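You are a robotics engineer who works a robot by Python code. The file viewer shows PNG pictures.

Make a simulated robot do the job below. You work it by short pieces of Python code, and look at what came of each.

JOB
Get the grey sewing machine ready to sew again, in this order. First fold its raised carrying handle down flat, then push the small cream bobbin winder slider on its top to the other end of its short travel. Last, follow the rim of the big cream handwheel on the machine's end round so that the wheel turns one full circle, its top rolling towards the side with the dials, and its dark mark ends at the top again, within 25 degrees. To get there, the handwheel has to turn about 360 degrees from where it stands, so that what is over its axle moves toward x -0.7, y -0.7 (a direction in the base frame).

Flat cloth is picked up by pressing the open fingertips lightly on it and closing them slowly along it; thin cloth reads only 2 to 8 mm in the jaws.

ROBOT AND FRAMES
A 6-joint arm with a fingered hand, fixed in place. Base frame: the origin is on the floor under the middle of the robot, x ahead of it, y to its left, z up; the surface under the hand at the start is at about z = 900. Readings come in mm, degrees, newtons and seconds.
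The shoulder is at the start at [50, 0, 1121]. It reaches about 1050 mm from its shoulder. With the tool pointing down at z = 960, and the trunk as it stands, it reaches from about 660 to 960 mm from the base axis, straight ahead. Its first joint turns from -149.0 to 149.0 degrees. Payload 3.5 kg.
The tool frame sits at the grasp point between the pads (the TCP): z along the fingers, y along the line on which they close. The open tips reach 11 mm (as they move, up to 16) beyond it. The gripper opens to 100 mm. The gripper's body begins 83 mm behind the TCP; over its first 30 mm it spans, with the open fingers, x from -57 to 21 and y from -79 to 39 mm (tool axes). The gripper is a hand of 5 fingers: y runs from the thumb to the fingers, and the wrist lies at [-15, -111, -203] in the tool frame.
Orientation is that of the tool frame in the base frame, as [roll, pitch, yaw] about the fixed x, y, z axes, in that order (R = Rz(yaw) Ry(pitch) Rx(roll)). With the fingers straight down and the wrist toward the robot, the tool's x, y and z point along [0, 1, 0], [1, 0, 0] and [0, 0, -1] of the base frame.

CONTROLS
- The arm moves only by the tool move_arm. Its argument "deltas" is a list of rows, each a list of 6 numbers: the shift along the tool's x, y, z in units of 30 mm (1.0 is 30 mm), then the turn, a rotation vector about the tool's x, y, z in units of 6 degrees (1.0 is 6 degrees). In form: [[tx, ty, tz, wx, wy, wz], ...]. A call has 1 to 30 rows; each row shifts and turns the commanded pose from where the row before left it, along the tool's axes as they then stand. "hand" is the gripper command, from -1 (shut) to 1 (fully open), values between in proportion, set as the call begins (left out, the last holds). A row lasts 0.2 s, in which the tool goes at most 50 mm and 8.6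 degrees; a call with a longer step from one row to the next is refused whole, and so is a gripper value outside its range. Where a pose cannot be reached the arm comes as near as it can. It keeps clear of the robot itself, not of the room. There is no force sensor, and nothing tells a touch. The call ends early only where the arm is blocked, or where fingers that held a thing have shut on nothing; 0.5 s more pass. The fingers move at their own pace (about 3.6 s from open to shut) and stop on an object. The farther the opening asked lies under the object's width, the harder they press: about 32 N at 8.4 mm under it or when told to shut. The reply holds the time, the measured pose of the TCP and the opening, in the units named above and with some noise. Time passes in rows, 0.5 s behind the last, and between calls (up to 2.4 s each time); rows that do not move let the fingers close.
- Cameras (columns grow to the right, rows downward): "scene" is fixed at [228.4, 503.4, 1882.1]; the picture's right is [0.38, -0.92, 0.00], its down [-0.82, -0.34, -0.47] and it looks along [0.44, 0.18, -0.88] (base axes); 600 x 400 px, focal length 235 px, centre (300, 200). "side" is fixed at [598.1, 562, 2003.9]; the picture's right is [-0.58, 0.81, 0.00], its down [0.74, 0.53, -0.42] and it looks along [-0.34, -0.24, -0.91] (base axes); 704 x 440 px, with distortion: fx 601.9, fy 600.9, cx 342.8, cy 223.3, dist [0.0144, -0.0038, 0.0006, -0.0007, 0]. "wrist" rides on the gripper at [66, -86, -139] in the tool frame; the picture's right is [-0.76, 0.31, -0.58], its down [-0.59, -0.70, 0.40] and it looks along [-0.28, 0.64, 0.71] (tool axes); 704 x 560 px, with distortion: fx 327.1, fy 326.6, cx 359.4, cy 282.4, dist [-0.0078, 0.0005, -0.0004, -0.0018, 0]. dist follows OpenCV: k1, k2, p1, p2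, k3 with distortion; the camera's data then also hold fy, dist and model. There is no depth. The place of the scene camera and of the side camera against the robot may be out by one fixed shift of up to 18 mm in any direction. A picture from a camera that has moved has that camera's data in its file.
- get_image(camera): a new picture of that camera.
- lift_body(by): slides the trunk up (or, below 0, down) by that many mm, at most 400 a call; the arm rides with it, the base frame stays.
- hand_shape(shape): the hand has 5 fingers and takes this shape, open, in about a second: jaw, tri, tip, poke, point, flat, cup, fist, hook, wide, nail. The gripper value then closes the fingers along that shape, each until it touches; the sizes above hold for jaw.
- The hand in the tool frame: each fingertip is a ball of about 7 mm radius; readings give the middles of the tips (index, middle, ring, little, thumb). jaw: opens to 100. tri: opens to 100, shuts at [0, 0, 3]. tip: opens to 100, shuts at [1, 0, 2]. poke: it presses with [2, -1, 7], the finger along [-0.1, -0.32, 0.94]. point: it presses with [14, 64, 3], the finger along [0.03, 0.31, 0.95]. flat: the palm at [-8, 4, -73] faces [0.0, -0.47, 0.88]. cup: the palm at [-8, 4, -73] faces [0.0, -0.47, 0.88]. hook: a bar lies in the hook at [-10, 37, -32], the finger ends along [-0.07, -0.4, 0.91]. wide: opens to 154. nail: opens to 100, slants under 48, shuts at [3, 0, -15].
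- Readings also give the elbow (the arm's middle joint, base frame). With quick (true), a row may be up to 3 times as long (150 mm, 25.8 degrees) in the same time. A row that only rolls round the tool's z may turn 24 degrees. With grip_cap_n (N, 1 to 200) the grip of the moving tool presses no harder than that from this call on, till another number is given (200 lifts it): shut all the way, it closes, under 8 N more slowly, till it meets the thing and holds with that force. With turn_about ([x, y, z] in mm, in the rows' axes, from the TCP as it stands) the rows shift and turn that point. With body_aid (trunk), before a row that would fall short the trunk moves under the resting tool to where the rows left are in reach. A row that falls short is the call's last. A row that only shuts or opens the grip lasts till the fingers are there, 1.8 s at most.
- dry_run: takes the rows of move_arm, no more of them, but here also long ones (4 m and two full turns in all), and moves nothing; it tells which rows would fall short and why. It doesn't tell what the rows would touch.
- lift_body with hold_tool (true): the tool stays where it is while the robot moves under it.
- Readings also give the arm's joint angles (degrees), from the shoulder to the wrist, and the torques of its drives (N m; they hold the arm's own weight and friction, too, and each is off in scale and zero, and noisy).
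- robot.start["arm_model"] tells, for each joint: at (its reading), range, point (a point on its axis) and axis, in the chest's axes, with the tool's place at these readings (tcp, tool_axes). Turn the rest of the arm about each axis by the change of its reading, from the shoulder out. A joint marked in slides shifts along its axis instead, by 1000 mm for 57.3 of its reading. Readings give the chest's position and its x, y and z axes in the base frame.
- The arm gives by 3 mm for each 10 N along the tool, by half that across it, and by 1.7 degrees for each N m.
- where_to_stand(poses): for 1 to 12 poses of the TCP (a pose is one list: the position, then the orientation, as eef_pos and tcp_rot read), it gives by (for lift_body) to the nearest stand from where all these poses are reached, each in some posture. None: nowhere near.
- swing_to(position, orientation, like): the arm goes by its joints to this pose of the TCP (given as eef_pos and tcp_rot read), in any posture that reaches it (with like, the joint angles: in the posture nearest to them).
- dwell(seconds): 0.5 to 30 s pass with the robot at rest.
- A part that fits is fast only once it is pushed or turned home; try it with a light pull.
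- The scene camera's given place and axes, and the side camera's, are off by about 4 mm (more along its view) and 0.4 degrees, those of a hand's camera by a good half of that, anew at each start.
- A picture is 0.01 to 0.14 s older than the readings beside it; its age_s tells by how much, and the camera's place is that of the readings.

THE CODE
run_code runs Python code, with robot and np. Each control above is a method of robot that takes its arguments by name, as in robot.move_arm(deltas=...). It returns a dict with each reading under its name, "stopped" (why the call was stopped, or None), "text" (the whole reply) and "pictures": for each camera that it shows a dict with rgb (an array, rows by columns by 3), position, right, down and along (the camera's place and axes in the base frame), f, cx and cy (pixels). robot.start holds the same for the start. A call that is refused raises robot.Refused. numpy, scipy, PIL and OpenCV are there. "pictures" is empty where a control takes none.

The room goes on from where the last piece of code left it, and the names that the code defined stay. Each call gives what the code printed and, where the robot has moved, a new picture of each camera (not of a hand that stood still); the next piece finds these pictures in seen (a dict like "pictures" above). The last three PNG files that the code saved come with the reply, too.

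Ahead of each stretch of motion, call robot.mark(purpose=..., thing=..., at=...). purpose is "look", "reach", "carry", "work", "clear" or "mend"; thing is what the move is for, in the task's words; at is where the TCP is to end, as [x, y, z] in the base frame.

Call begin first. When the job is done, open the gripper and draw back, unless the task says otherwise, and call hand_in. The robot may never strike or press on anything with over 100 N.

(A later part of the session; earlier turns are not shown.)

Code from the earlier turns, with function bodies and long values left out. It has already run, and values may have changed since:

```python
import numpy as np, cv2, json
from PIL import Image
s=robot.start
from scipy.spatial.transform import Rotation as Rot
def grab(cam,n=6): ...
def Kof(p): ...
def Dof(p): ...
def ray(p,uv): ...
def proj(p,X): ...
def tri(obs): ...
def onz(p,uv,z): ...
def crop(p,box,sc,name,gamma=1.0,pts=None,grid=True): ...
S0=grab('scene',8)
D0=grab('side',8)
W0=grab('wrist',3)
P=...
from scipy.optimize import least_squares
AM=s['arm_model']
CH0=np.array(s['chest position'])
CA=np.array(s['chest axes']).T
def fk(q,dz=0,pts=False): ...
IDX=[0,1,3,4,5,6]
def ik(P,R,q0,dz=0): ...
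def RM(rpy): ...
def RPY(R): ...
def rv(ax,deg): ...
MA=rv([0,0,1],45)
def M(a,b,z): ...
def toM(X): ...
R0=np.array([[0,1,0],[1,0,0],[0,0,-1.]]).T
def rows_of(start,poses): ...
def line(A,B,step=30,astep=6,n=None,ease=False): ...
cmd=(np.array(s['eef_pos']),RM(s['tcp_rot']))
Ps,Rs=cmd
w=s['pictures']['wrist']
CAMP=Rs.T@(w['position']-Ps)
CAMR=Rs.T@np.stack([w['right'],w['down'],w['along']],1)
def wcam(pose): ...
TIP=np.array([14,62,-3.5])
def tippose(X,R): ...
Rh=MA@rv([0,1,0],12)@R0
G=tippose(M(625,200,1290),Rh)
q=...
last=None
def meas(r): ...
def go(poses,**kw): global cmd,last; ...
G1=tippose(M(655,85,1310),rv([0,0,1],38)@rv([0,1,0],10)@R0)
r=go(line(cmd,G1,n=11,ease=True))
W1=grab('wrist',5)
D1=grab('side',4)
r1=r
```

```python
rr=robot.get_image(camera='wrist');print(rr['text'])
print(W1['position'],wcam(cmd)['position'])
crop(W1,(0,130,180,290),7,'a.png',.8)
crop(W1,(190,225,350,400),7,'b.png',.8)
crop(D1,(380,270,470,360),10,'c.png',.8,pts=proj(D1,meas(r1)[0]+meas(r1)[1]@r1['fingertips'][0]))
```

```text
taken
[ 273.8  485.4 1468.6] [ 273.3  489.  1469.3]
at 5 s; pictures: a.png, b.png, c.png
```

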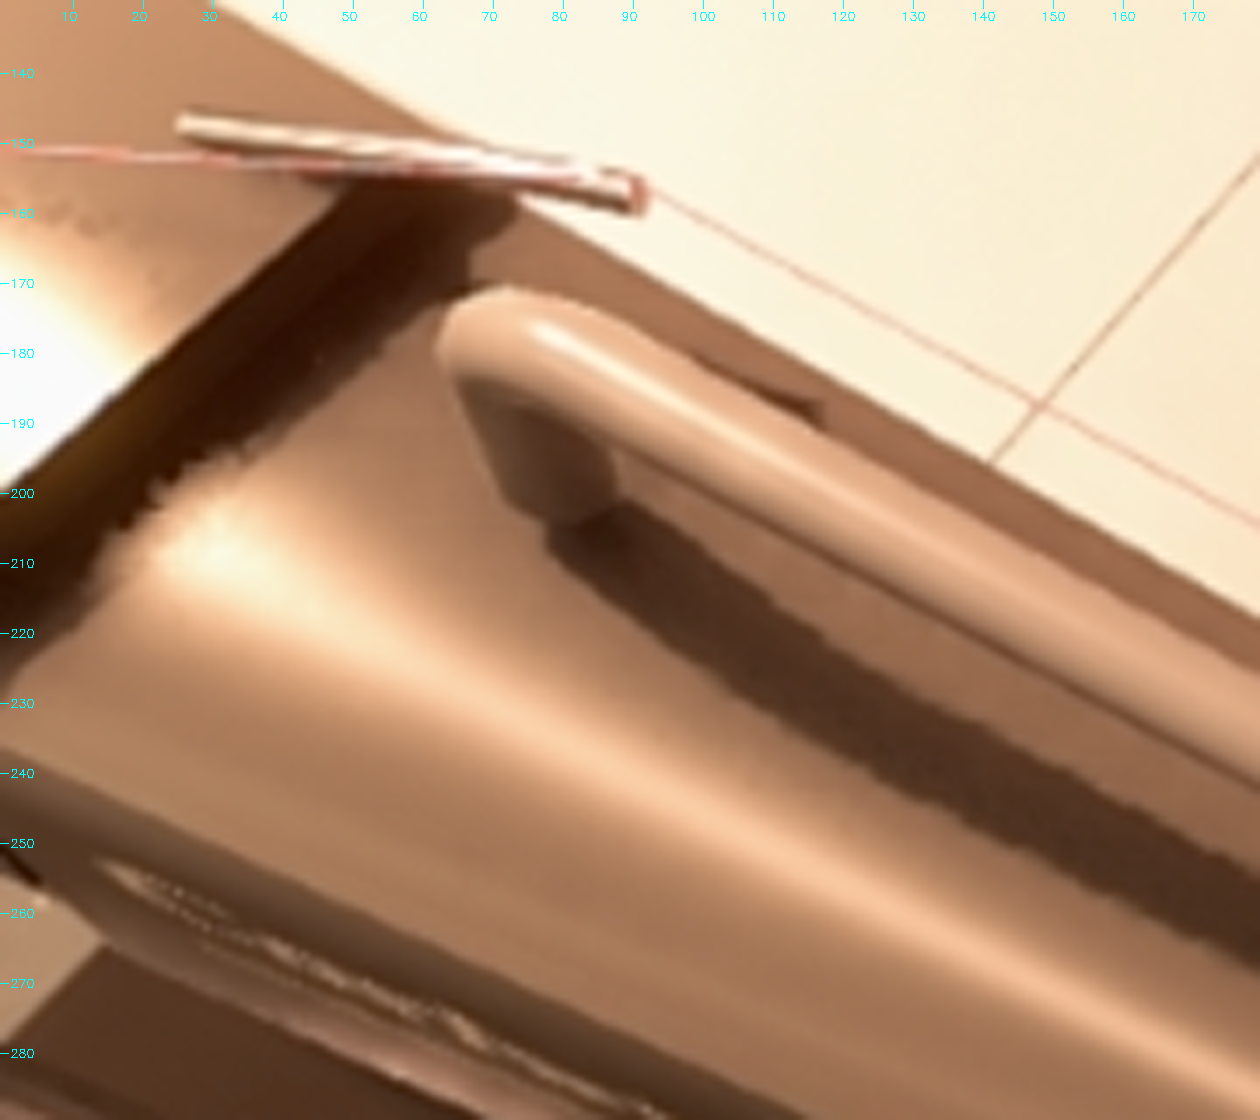

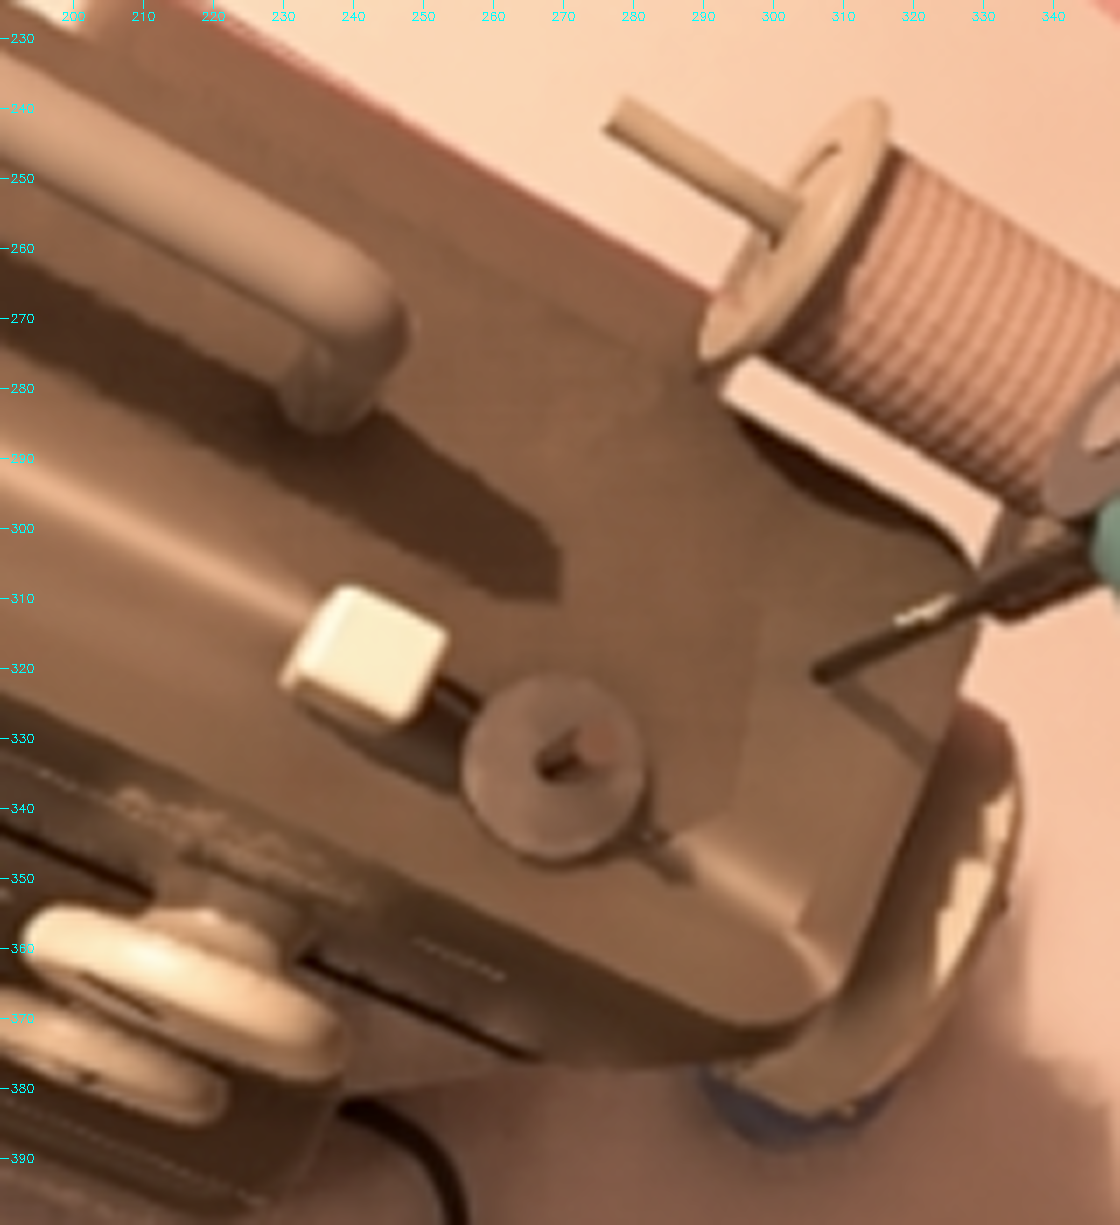

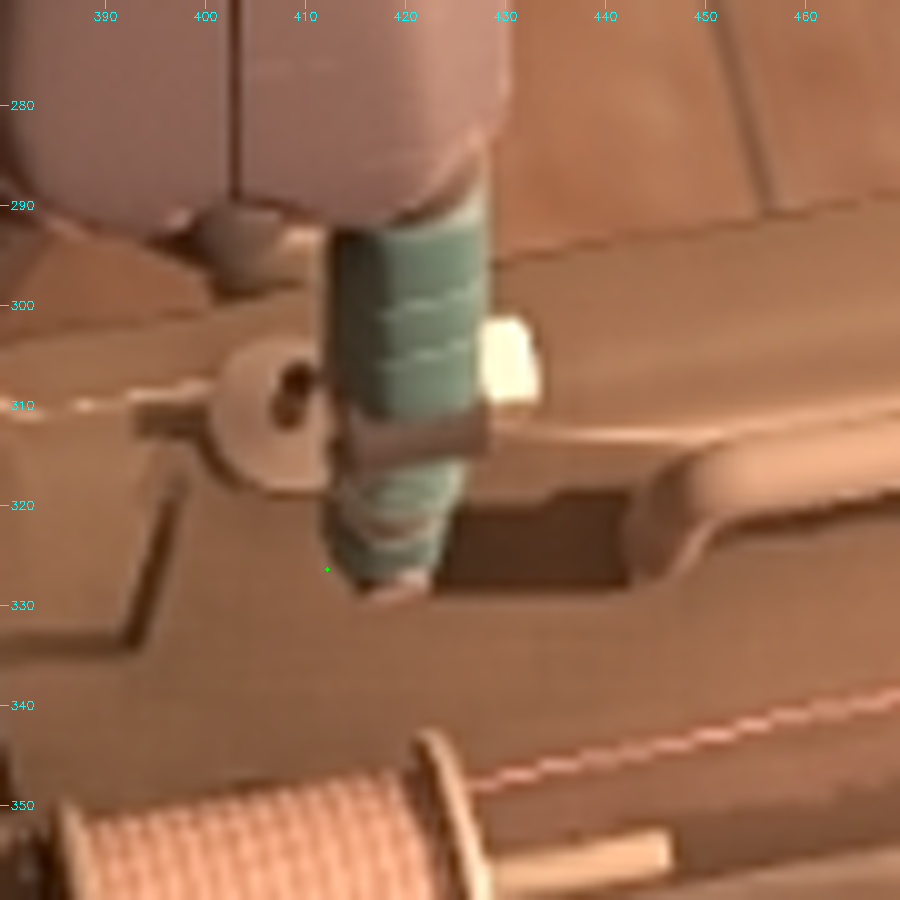

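```python
def tiles(items,name,h=12,sc=12,gamma=.8,cols=4):
    T=[]
    for p,(u,v) in items:
        a=cv2.getRectSubPix((255*(p['rgb']/255.)**gamma).astype(np.uint8),(2*h+1,2*h+1),(float(u),float(v)))
        a=cv2.resize(a,None,fx=sc,fy=sc,interpolation=cv2.INTER_CUBIC);c=a.shape[0]//2
        cv2.drawMarker(a,(c,c),(0,255,0),cv2.MARKER_CROSS,sc*2,1);cv2.putText(a,'%.1f,%.1f'%(u,v),(4,14),0,.5,(0,255,255),1);a[-1]=0;a[:,-1]=0;T.append(a)
    while len(T)%cols:T.append(T[0]*0)
    Image.fromarray(np.vstack([np.hstack(T[i:i+cols]) for i in range(0,len(T),cols)])).save(name)
tip1=meas(r1)[0]+meas(r1)[1]@r1['fingertips'][0]
tiles([(W1,(375,483)),(W1,(383,389)),(W1,(212,118)),(W1,(88,16)),(W1,(406,273)),(W1,proj(W1,tip1)[0]),(W0,(149,298)),(W0,(231,534.5)),
(S0,(230,223)),(S0,(174,237)),(S0,(338,195)),(S0,(400.5,276.5))],'a.png')
```

```text
at 5 s; pictures: a.png
```

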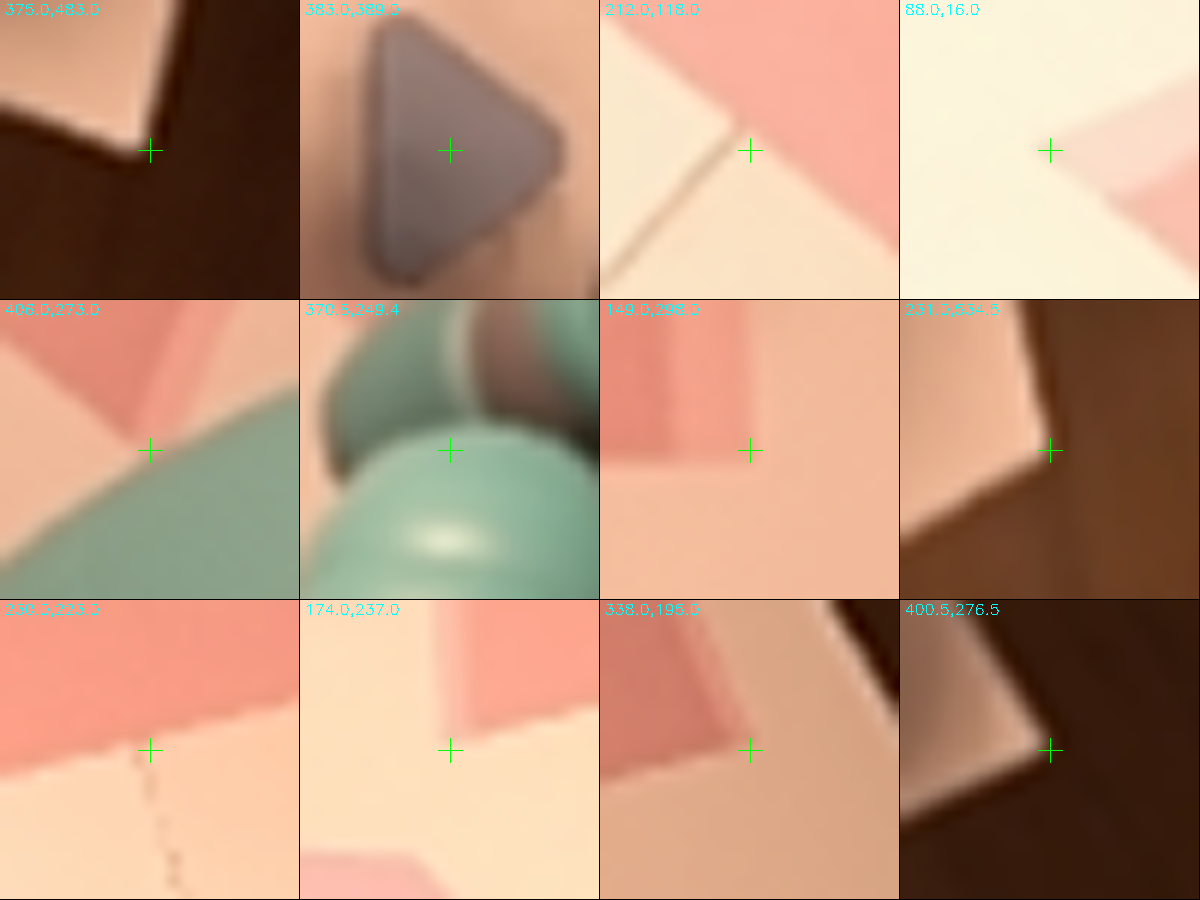

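```python
CAMS={'S':S0,'D':D0,'W0':W0,'W1':W1}
OBS={'slider':{'S':(308.5,280),'D':(428,305.7),'W1':(242.3,317.8)},
'pin tip':{'S':(296.3,256),'D':(446.5,354.7),'W1':(277.5,240.7)},
'bobbin pin':{'D':(409.5,307.2),'W1':(274.7,330.6)},
'bobbin':{'D':(408.3,310.8),'W1':(268.5,334)},
'guideA':{'S':(241.5,292.5),'D':(562.5,313.3),'W1':(25.5,147.5)},
'guideB':{'S':(251,283.3),'D':(543.7,324),'W1':(91.5,157.5)},
'mark':{'D':(358,337.3),'W1':(332.8,353.5)},
'rod':{'S':(322,264.5),'D':(392.7,333.7),'W1':(306.5,320.7)},
'chalk':{'S':(371.7,243.8),'D':(225.3,427.5),'W0':(187,443.5),'W1':(382.8,389)},
'corner':{'S':(400.3,276.2),'D':(197.3,341.4),'W0':(231,534.7),'W1':(374.2,484)},
'seam':{'S':(228.8,222.3),'W1':(211.5,115.8)},
'clothL':{'S':(173.6,236.6),'W1':(87.8,16)},
'clothR':{'S':(336.7,194.7),'W0':(143,298.8),'W1':(404.4,272.2)},
'handleR':{'S':(297,272.5),'D':(450,317.5),'W1':(239.5,267.5)},
'handleL':{'S':(256.8,289.8),'D':(534,304.5),'W1':(72,179.5)},
'legR':{'D':(444.7,323.7),'W1':(236,280.5)},
'legL':{'D':(530.5,309),'W1':(79.5,197)},
}
SIG={'handleR':2,'handleL':2,'legR':2,'legL':2,'rod':3,'mark':1.5}
KNOWN=[('D',tip1,(417.8,324),1.0),('W1',tip1,(370.5,247.5),2)]
def adj(p,x,local):
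    q={k:v for k,v in p.items()};A=np.stack([p['right'],p['down'],p['along']],1)
    q['position']=p['position']+(A@x[:3] if local else x[:3]);A=A@Rot.from_rotvec(np.radians(x[3:6])).as_matrix()
    q['right'],q['down'],q['along']=A.T;return q
def BA():
    global C,X3,xW
    names=list(OBS);ws=[k for k in CAMS if k[0]=='W'];nc=21+6*len(ws)
    def cams(x):
        c={'S':adj(S0,np.r_[x[0:3]+x[18:21],x[3:6]],0),'D':adj(D0,np.r_[x[6:9]+x[18:21],x[9:12]],0)}
        for i,k in enumerate(ws):c[k]=adj(CAMS[k],x[12:18]+x[21+6*i:27+6*i],1)
        return c
    sg=np.r_[[6]*3,[.3]*3,[6]*3,[.3]*3,[1.5,1.5,2.5],[.2]*3,[8]*3,([.4]*3+[.08]*3)*len(ws)]
    def f(x):
        c=cams(x);res=[x[:nc]/sg]
        for i,n in enumerate(names):
            for k,uv in OBS[n].items():res.append((proj(c[k],x[nc+3*i:nc+3*i+3])[0]-uv)/SIG.get(n,.5))
        for k,X,uv,sd in KNOWN:res.append((proj(c[k],X)[0]-uv)/sd)
        return np.concatenate(res)
    x0=np.r_[np.zeros(nc),np.concatenate([tri([(CAMS[k],uv) for k,uv in OBS[n].items()])[0] for n in names])]
    o=least_squares(f,x0,loss='soft_l1');x=o.x;C=cams(x);xW=x[12:18]
    print('cost',o.cost,x[:21].round(2).tolist());X3={}
    for i,n in enumerate(names):
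        X3[n]=x[nc+3*i:nc+3*i+3];print(n,toM(X3[n]),{k:round(float(np.linalg.norm(proj(C[k],X3[n])[0]-uv)),1) for k,uv in OBS[n].items()})
BA()
```

```text
cost 9.242788272702533 [-0.66, -4.44, -1.85, -0.17, 0.04, -0.21, 2.05, 1.34, 0.59, -0.12, -0.06, 0.15, 0.17, 1.49, -4.63, -0.06, -0.01, -0.05, 2.38, -4.65, -2.18]
slider [ 604.   122.3 1203. ] {'S': 0.2, 'D': 0.0, 'W1': 0.1}
pin tip [ 675.4  128.8 1213.3] {'S': 0.2, 'D': 0.5, 'W1': 0.3}
bobbin pin [ 604.2   95.9 1210.8] {'D': 0.3, 'W1': 0.2}
bobbin [ 604.1   95.8 1193.2] {'D': 0.2, 'W1': 0.1}
guideA [ 643.6  302.4 1199.4] {'S': 0.3, 'D': 0.2, 'W1': 0.1}
guideB [ 656.5  267.4 1210.6] {'S': 1.2, 'D': 0.4, 'W1': 0.3}
mark [ 622.3   22.2 1165. ] {'D': 0.0, 'W1': 0.0}
rod [ 631.3   68.7 1189.8] {'S': 0.6, 'D': 0.3, 'W1': 0.4}
chalk [ 678.6 -215.1  905.3] {'S': 0.3, 'D': 0.4, 'W0': 0.5, 'W1': 0.1}
corner [ 517.3 -254.4  902.5] {'S': 0.2, 'D': 0.5, 'W0': 0.1, 'W1': 0.4}
seam [1012.9  325.2  893.2] {'S': 0.0, 'W1': 0.0}
clothL [1037.9  565.2  894.3] {'S': 0.2, 'W1': 0.1}
clothR [ 950.5 -186.7  901.8] {'S': 0.2, 'W0': 0.2, 'W1': 0.2}
handleR [ 631.1  144.1 1226.1] {'S': 0.4, 'D': 1.0, 'W1': 0.5}
handleL [ 630.5  260.3 1222.3] {'S': 0.5, 'D': 1.0, 'W1': 0.5}
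legR [ 631.1  140.6 1197.2] {'D': 0.3, 'W1': 0.2}
legL [ 630.7  260.3 1198.9] {'D': 0.5, 'W1': 0.2}
at 5 s; pictures: none, as the robot has not moved
```

```python
def rect(p,O,U,V,nu,nv,sc,gamma=.8):
    uu,vv=np.meshgrid(np.arange(int(nu*sc))/sc,np.arange(int(nv*sc))/sc)
    X=O+uu[...,None]*U+vv[...,None]*V
    m=proj(p,X.reshape(-1,3)).reshape(uu.shape+(2,)).astype(np.float32)
    return cv2.remap((255*(p['rgb']/255.)**gamma).astype(np.uint8),m[...,0],m[...,1],cv2.INTER_CUBIC)
def topview(p,z,a0=700,a1=560,b0=330,b1=0,sc=4):
    im=rect(p,M(a0,b0,z),M(0,-1,0),M(-1,0,0),b0-b1,a0-a1,sc)
    for a in range(a1,a0,10): y=int((a0-a)*sc);cv2.line(im,(0,y),(8,y),(0,255,255));cv2.putText(im,str(a),(10,y+4),0,.4,(0,255,255))
    for b in range(b1,b0,10): x=int((b0-b)*sc);cv2.line(im,(x,0),(x,8),(0,255,255));cv2.putText(im,str(b),(x-12,20),0,.4,(0,255,255))
    return im
for k,n in (('D','a'),('W1','b'),('S','c')): Image.fromarray(topview(C[k],1193)).save(n+'.png');print(k,toM(C[k]['position']))
```

```text
D [ 821.1  -31.  2002.3]
W1 [ 533.5  150.3 1472.1]
S [ 512.2  186.8 1878.1]
at 5 s; pictures: a.png, b.png, c.png
```

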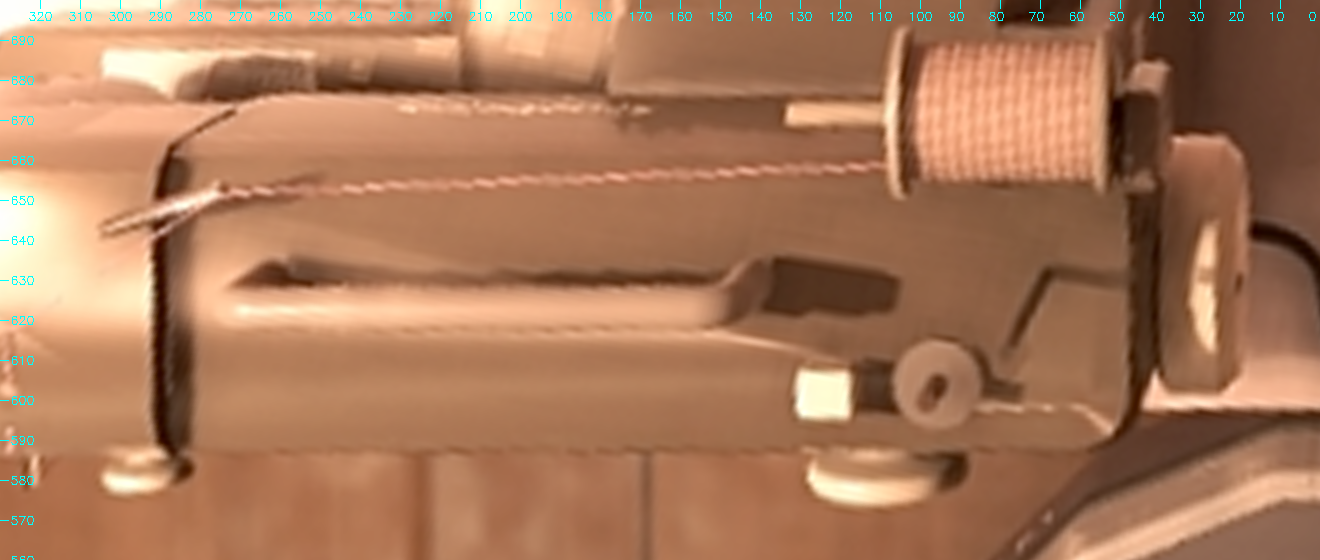

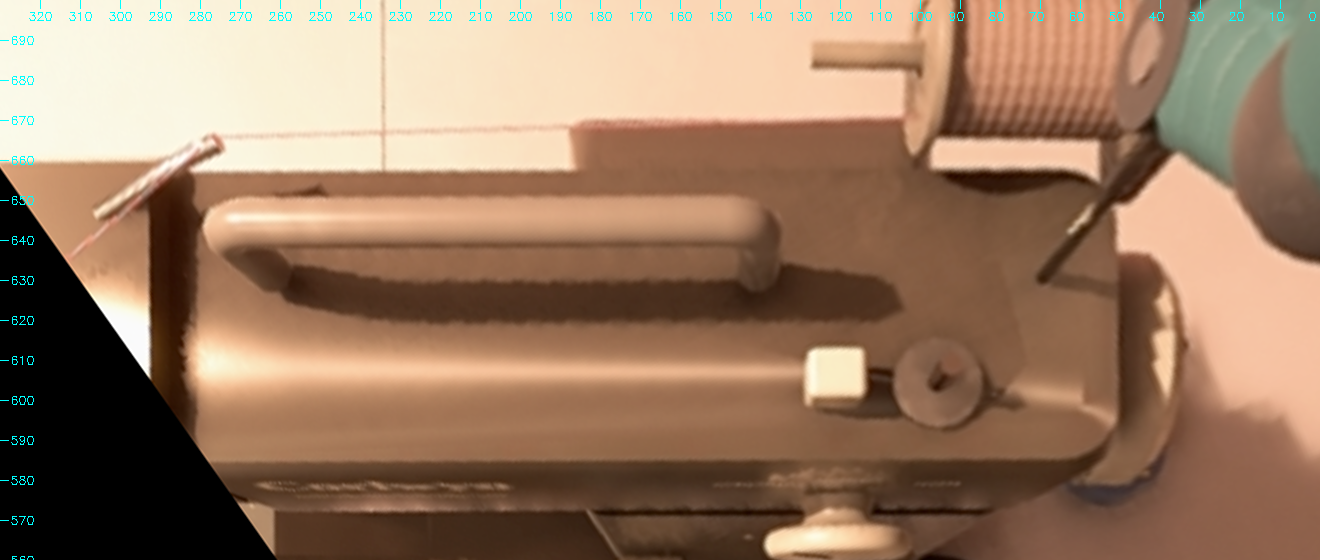

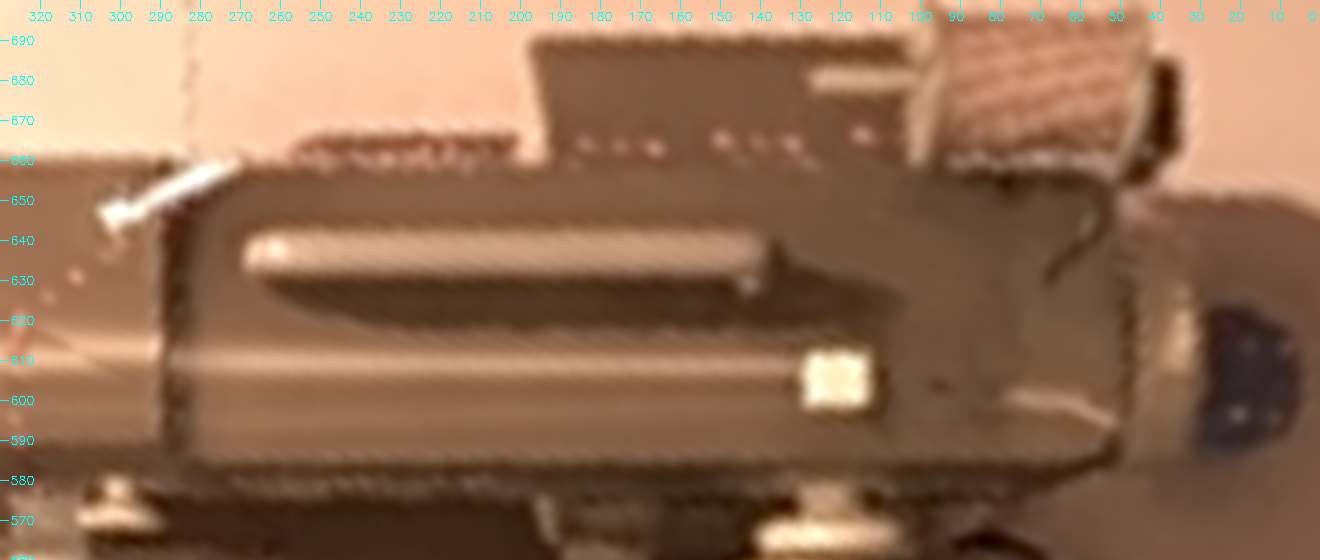

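```python
TIP=np.array([14.1,62.0,-4.6])
def bez(P,n,ease=True):
    P=np.array(P,float);t=np.linspace(0,1,400)[:,None]
    from math import comb
    k=len(P)-1;c=sum(comb(k,i)*t**i*(1-t)**(k-i)*P[i] for i in range(k+1))
    L=np.r_[0,np.cumsum(np.linalg.norm(np.diff(c,axis=0),axis=1))];ts=np.arange(1,n+1)/n
    if ease: ts=.25*ts+.75*(1-np.cos(np.pi*ts))/2
    return np.stack([np.interp(ts*L[-1],L,c[:,i]) for i in range(3)],1),ts
def tipM(ps): return toM(ps[0]+ps[1]@TIP)
def slerp(A,B,t): return A@Rot.from_rotvec(Rot.from_matrix(A.T@B).as_rotvec()*np.clip(t,0,1)).as_matrix()
def wr(n=3): return adj(grab('wrist',n),xW,1)
cmd=meas(last)
Rh=MA@rv([0,1,0],14)@R0
pts,ts=bez([tipM(cmd),(648,185,1295),(647,200,1280),(647,200,1229)],10)
poses=[tippose(M(*p),slerp(cmd[1],Rh,t/.75)) for p,t in zip(pts,ts)]
print(ik(*poses[-1],last['joint angles']))
robot.mark(purpose='reach',thing='carrying handle',at=[float(x) for x in poses[-1][0]])
r2=go(poses)
W2=grab('wrist',4);D2=grab('side',4)
crop(W2,(260,180,460,380),6,'a.png',.8);crop(D2,(400,240,600,380),6,'b.png',.9)
```

```text
[ -67.7  122.6    0.     8.8   -8.8 -101.1   19.3]
t 7.1 stopped None err(M) [ 3.6 -0.5  0.5] ang [-0.1  0.  -0.2] tip(M) [ 650.6  199.3 1229.3] 
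 q [-67.3, 122.8, 0.0, 9.0, -8.7, -101.4, 19.1] tq [1.24, 18.03, -1.06, 16.03, -0.25, 0.77, -0.01] idx [14.1, 62.0, -4.6] trunk 1118.6
at 7 s; pictures: scene, wrist, side, a.png, b.png
```

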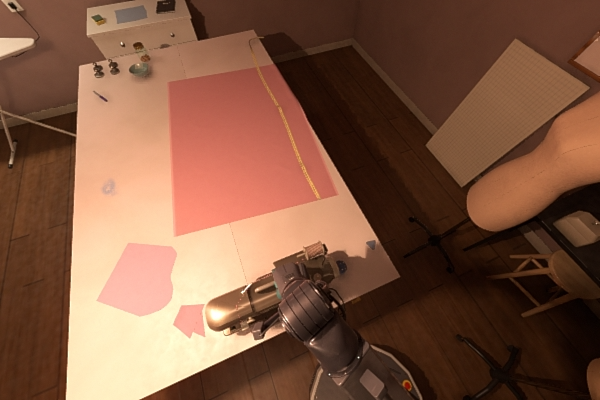

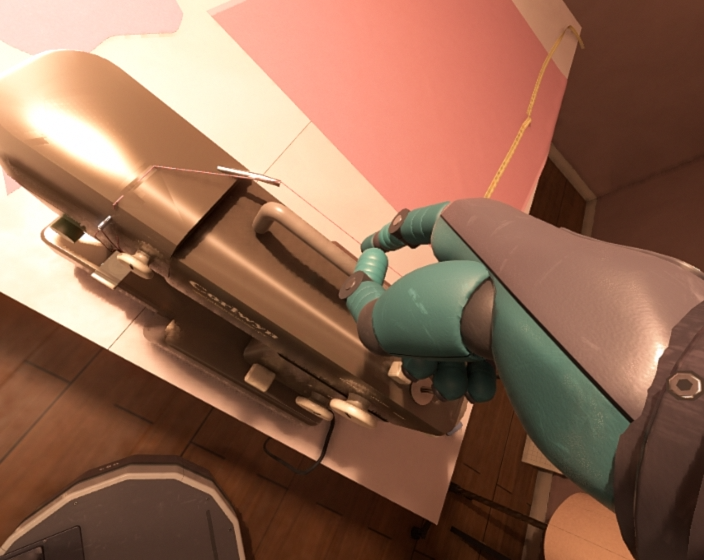

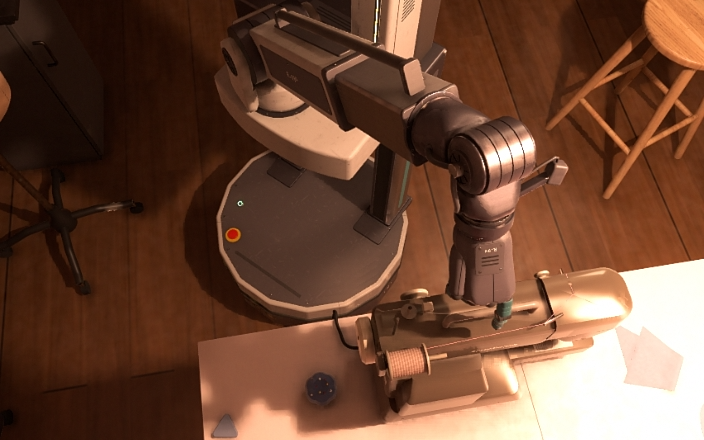

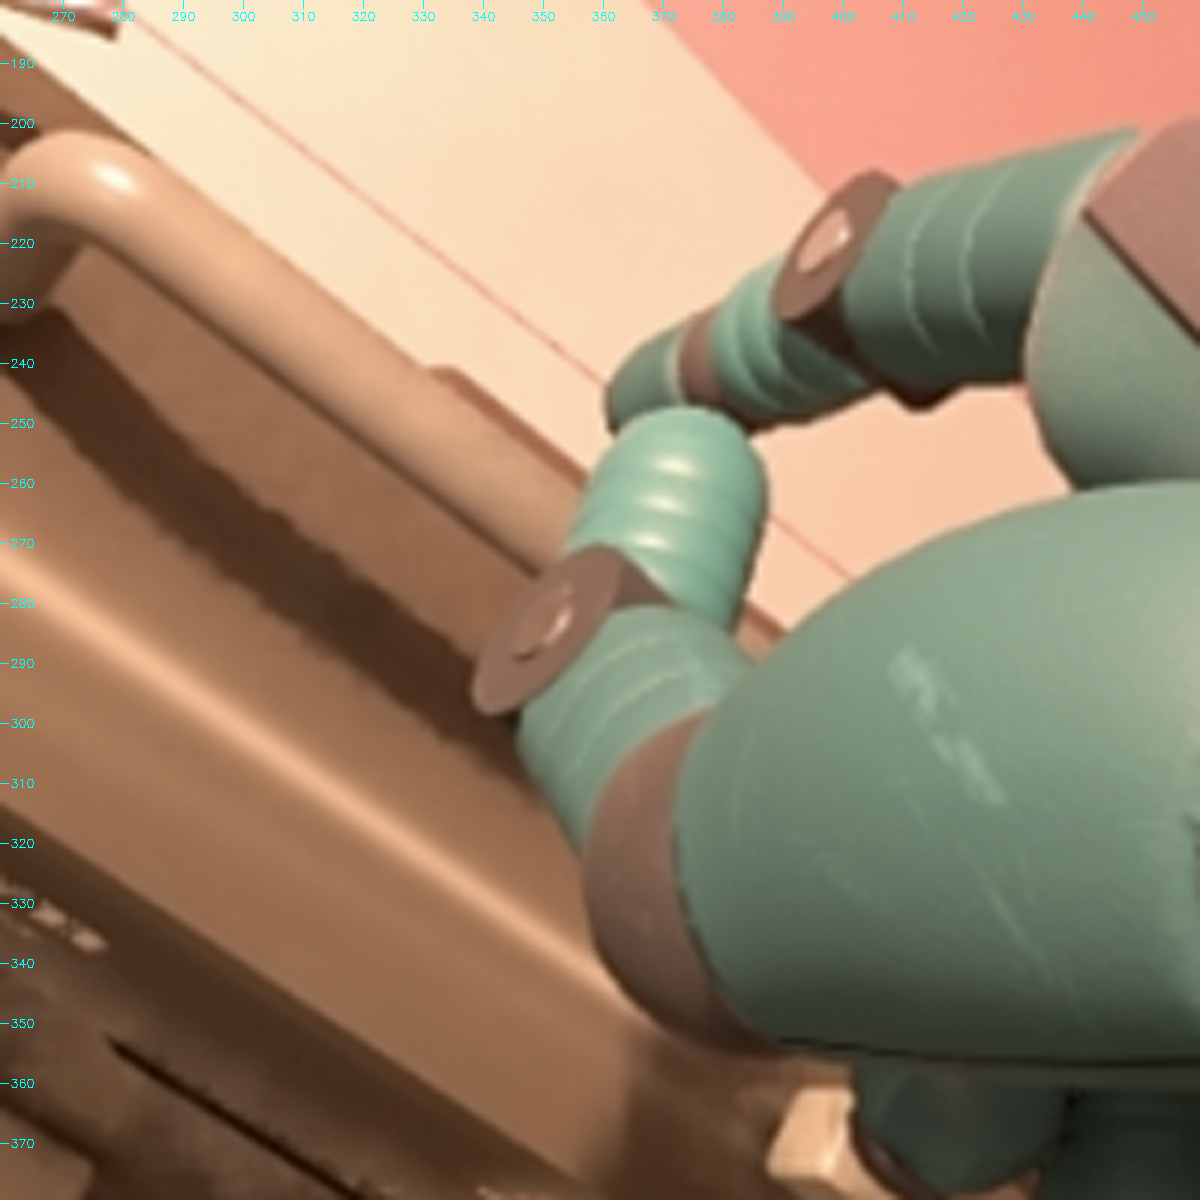

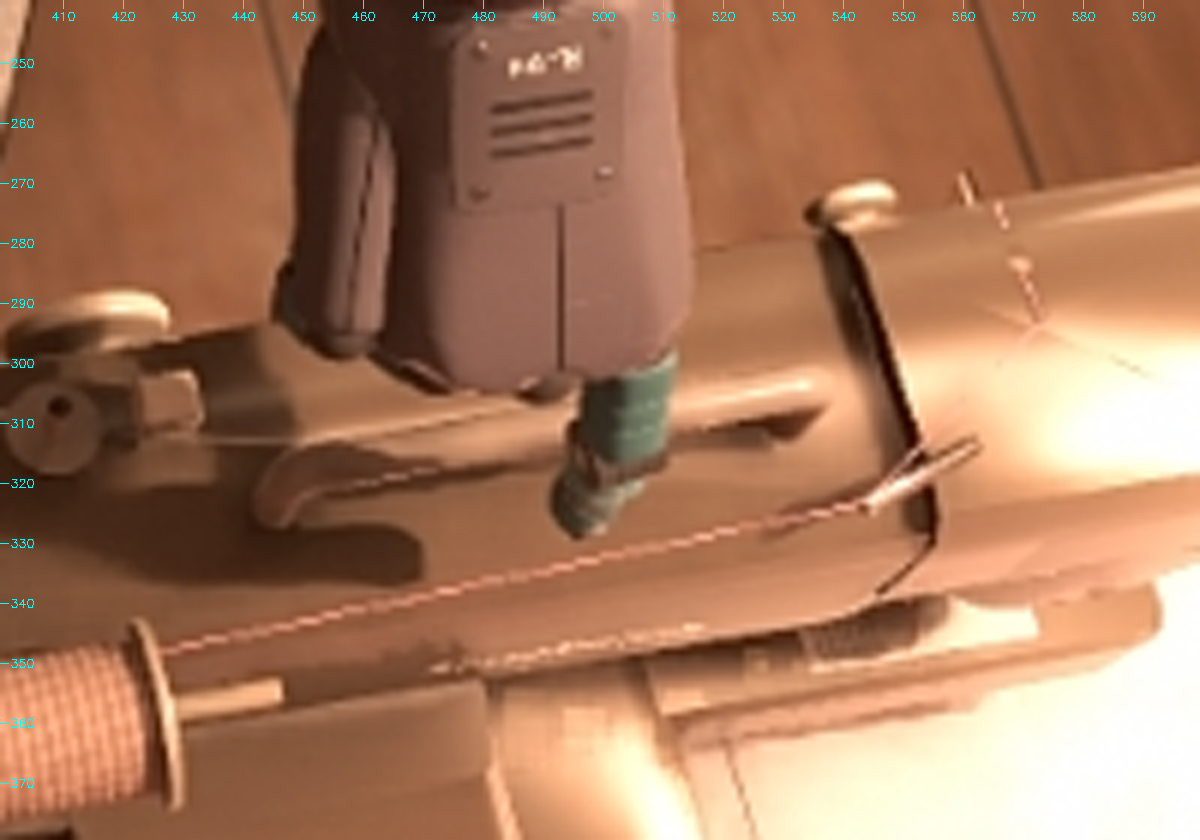

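```python
cmd=meas(last)
c2=adj(W2,xW,1)
tiles([(W2,proj(c2,X3[k])[0]) for k in('guideA','guideB','corner','seam','clothL','bobbin','legL','handleL')]+[(D2,proj(C['D'],cmd[0]+cmd[1]@TIP)[0])],'c.png')
T=tippose(M(637.5,200,1228),Rh)
robot.mark(purpose='work',thing='carrying handle',at=[float(x) for x in tippose(M(602,200,1208),Rh)[0]])
r3=go(line(cmd,T,n=4))
W3=grab('wrist',3);D3=grab('side',3)
Image.fromarray(np.vstack([topview(c2,1226,670,590,300,130,6),topview(adj(W3,xW,1),1226,670,590,300,130,6)])).save('a.png')
crop(D3,(400,240,600,380),6,'b.png',.9)
```

```text
t 8.2 stopped None err(M) [ 0.8 -1.9  0.3] ang [-0.  -0.3  0. ] tip(M) [ 642.3  198.  1227.8] 
 q [-67.8, 123.3, 0.0, 8.3, -9.0, -101.7, 19.3] tq [0.44, 16.9, -0.84, 13.97, 0.08, 0.18, -0.18] idx [14.0, 66.0, -4.9] trunk 1118.6
at 8 s; pictures: scene, wrist, side, c.png, a.png, b.png
```

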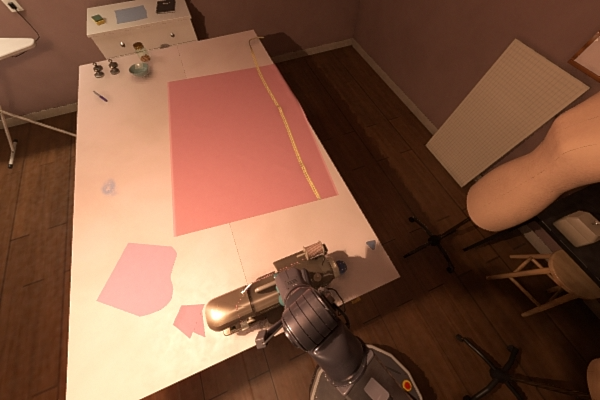

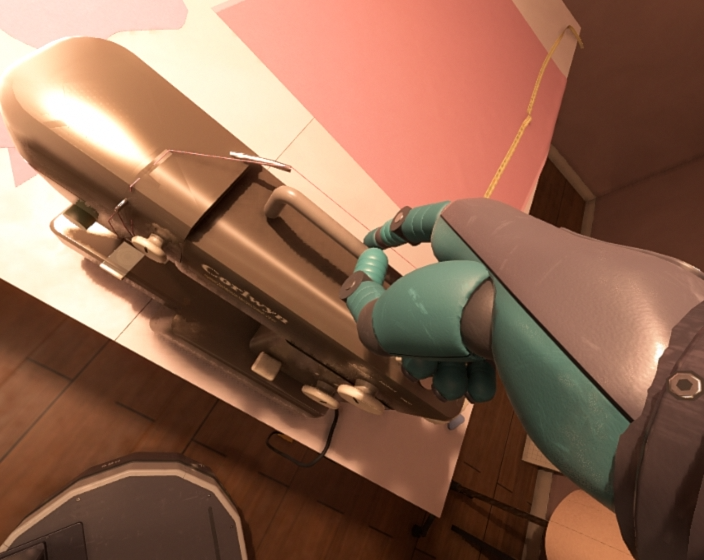

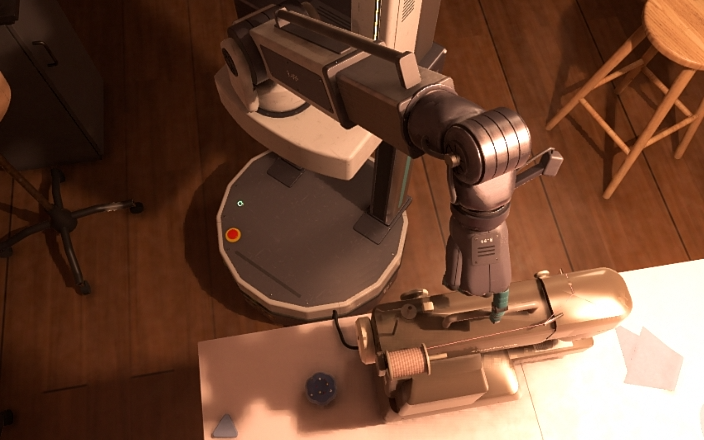

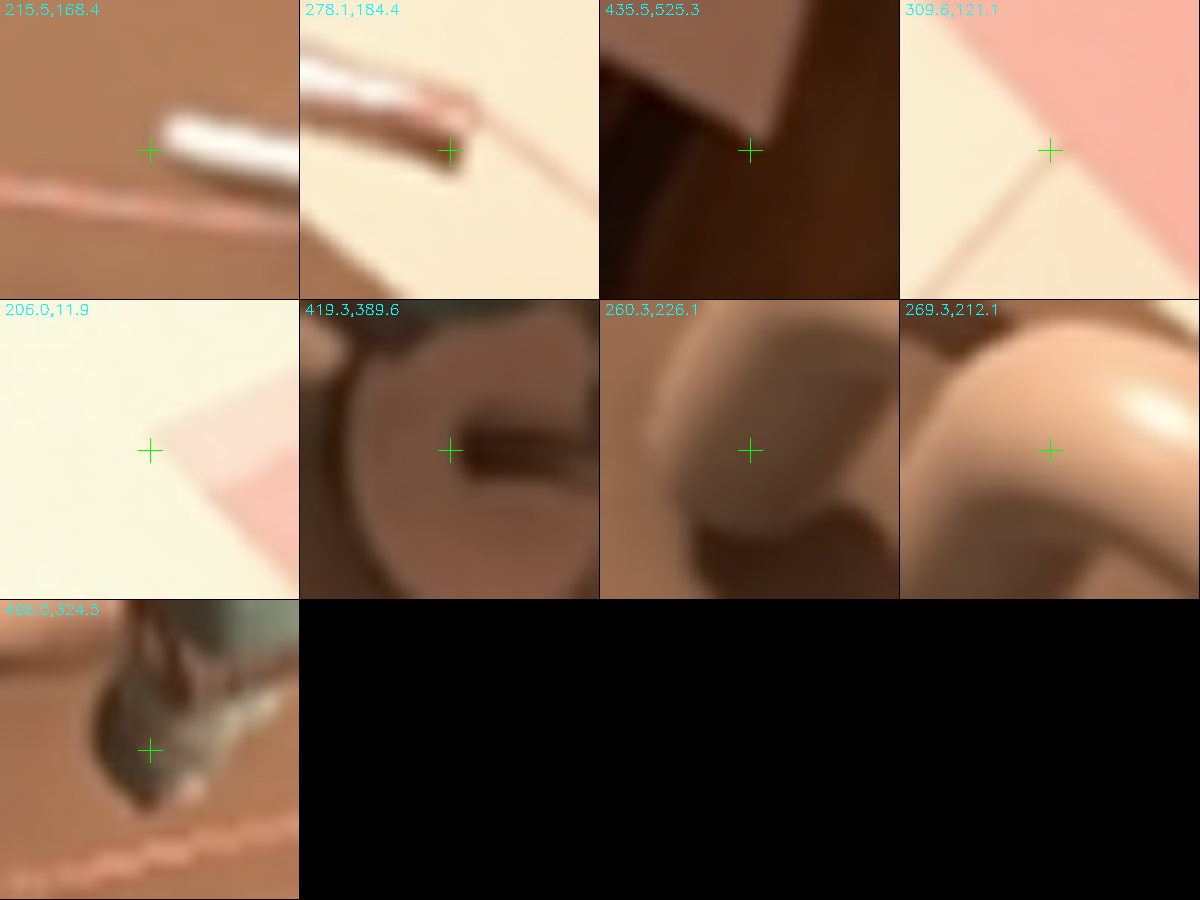

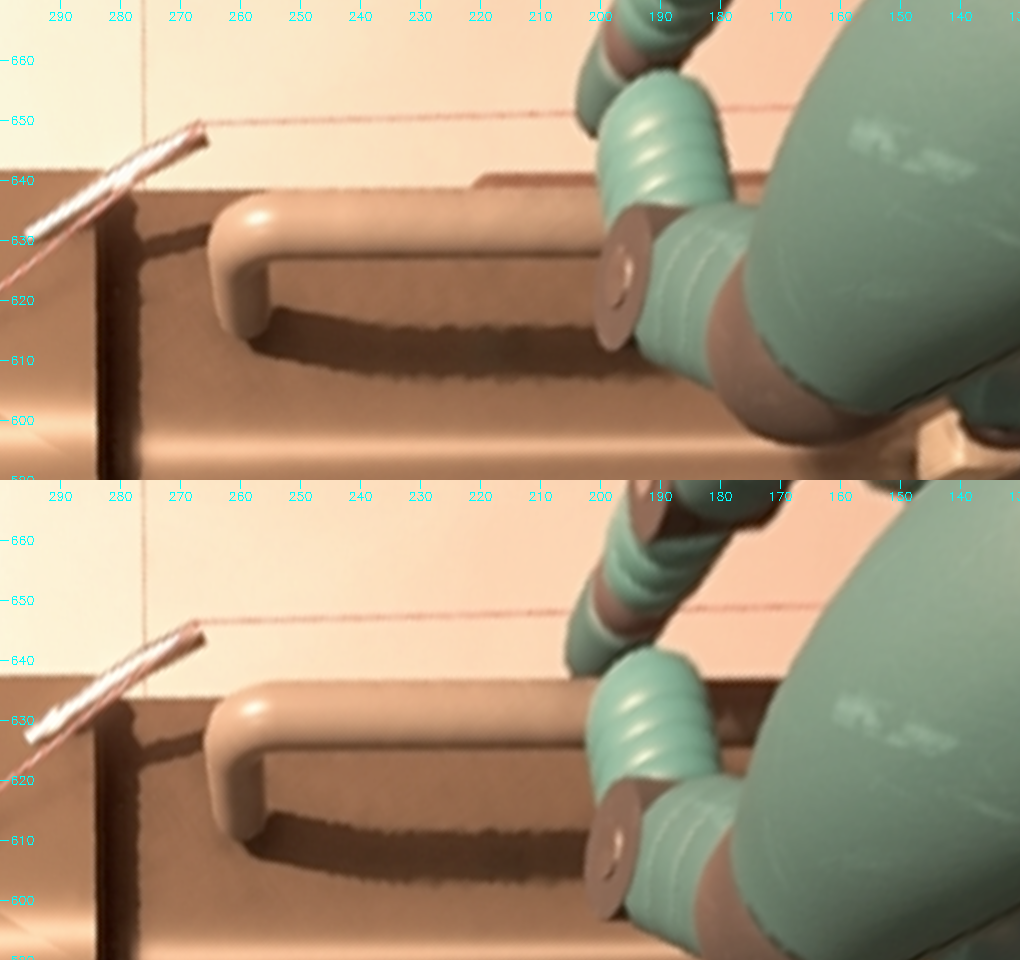

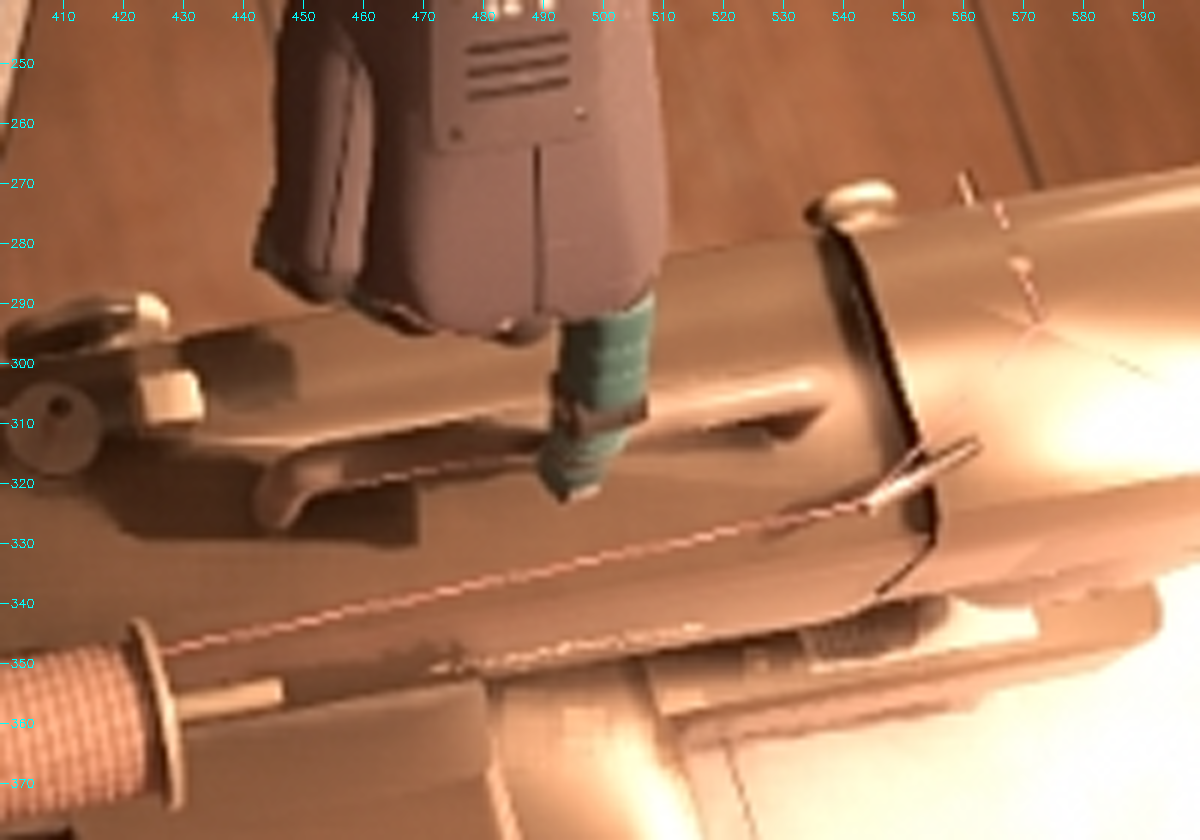

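```python
def barprof(p,b0=230,b1=252):
    q=dict(C['D']);q['rgb']=p['rgb']
    return rect(q,M(600,b0,1226),M(1,0,0),M(0,1,0),60,b1-b0,2,1).astype(float).mean((0,2))
import matplotlib;matplotlib.use('Agg');import matplotlib.pyplot as plt
T=tippose(M(631.5,200,1227),Rh)
r4=go(line(cmd,T,n=3))
W4=grab('wrist',3);D4=grab('side',3)
plt.figure(figsize=(10,4))
for p in(D2,D3,D4):plt.plot(600+np.arange(120)/2,barprof(p))
plt.savefig('a.png');plt.close()
crop(D4,(400,240,600,380),6,'b.png',.9)
```

```text
Traceback (most recent call last):
  File "code12", line 5, in <module>
    import matplotlib;matplotlib.use('Agg');import matplotlib.pyplot as plt
    ^^^^^^^^^^^^^^^^^
ModuleNotFoundError: No module named 'matplotlib'
at 8 s; pictures: none, as the robot has not moved
```

```python
T=tippose(M(631.5,200,1227),Rh)
r4=go(line(cmd,T,n=3))
W4=grab('wrist',3);D4=grab('side',3)
for p in(D2,D3,D4):print(barprof(p)[44:84:2].round(0))
crop(D4,(400,240,600,380),6,'b.png',.9)
```

```text
t 9.2 stopped None err(M) [ 0.5 -1.9  1.6] ang [ 0.3 -0.4  0. ] tip(M) [ 639.3  198.4 1230. ] 
 q [-68.0, 123.6, 0.0, 8.0, -9.1, -101.6, 19.4] tq [-0.74, 17.0, -1.53, 8.9, 0.29, -1.15, -0.27] idx [14.4, 68.7, -7.2] trunk 1119.4
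[119. 124. 132. 138. 146. 166. 186. 196. 210. 215. 195. 175. 164. 155.
 114.  60.  52.  60.  63.  69.]
[118. 124. 132. 139. 147. 167. 187. 196. 210. 216. 195. 176. 166. 157.
 115.  60.  52.  60.  63.  69.]
[118. 124. 132. 138. 145. 166. 187. 196. 211. 216. 196. 177. 166. 156.
 114.  60.  52.  60.  63.  69.]
at 9 s; pictures: scene, wrist, side, b.png
```

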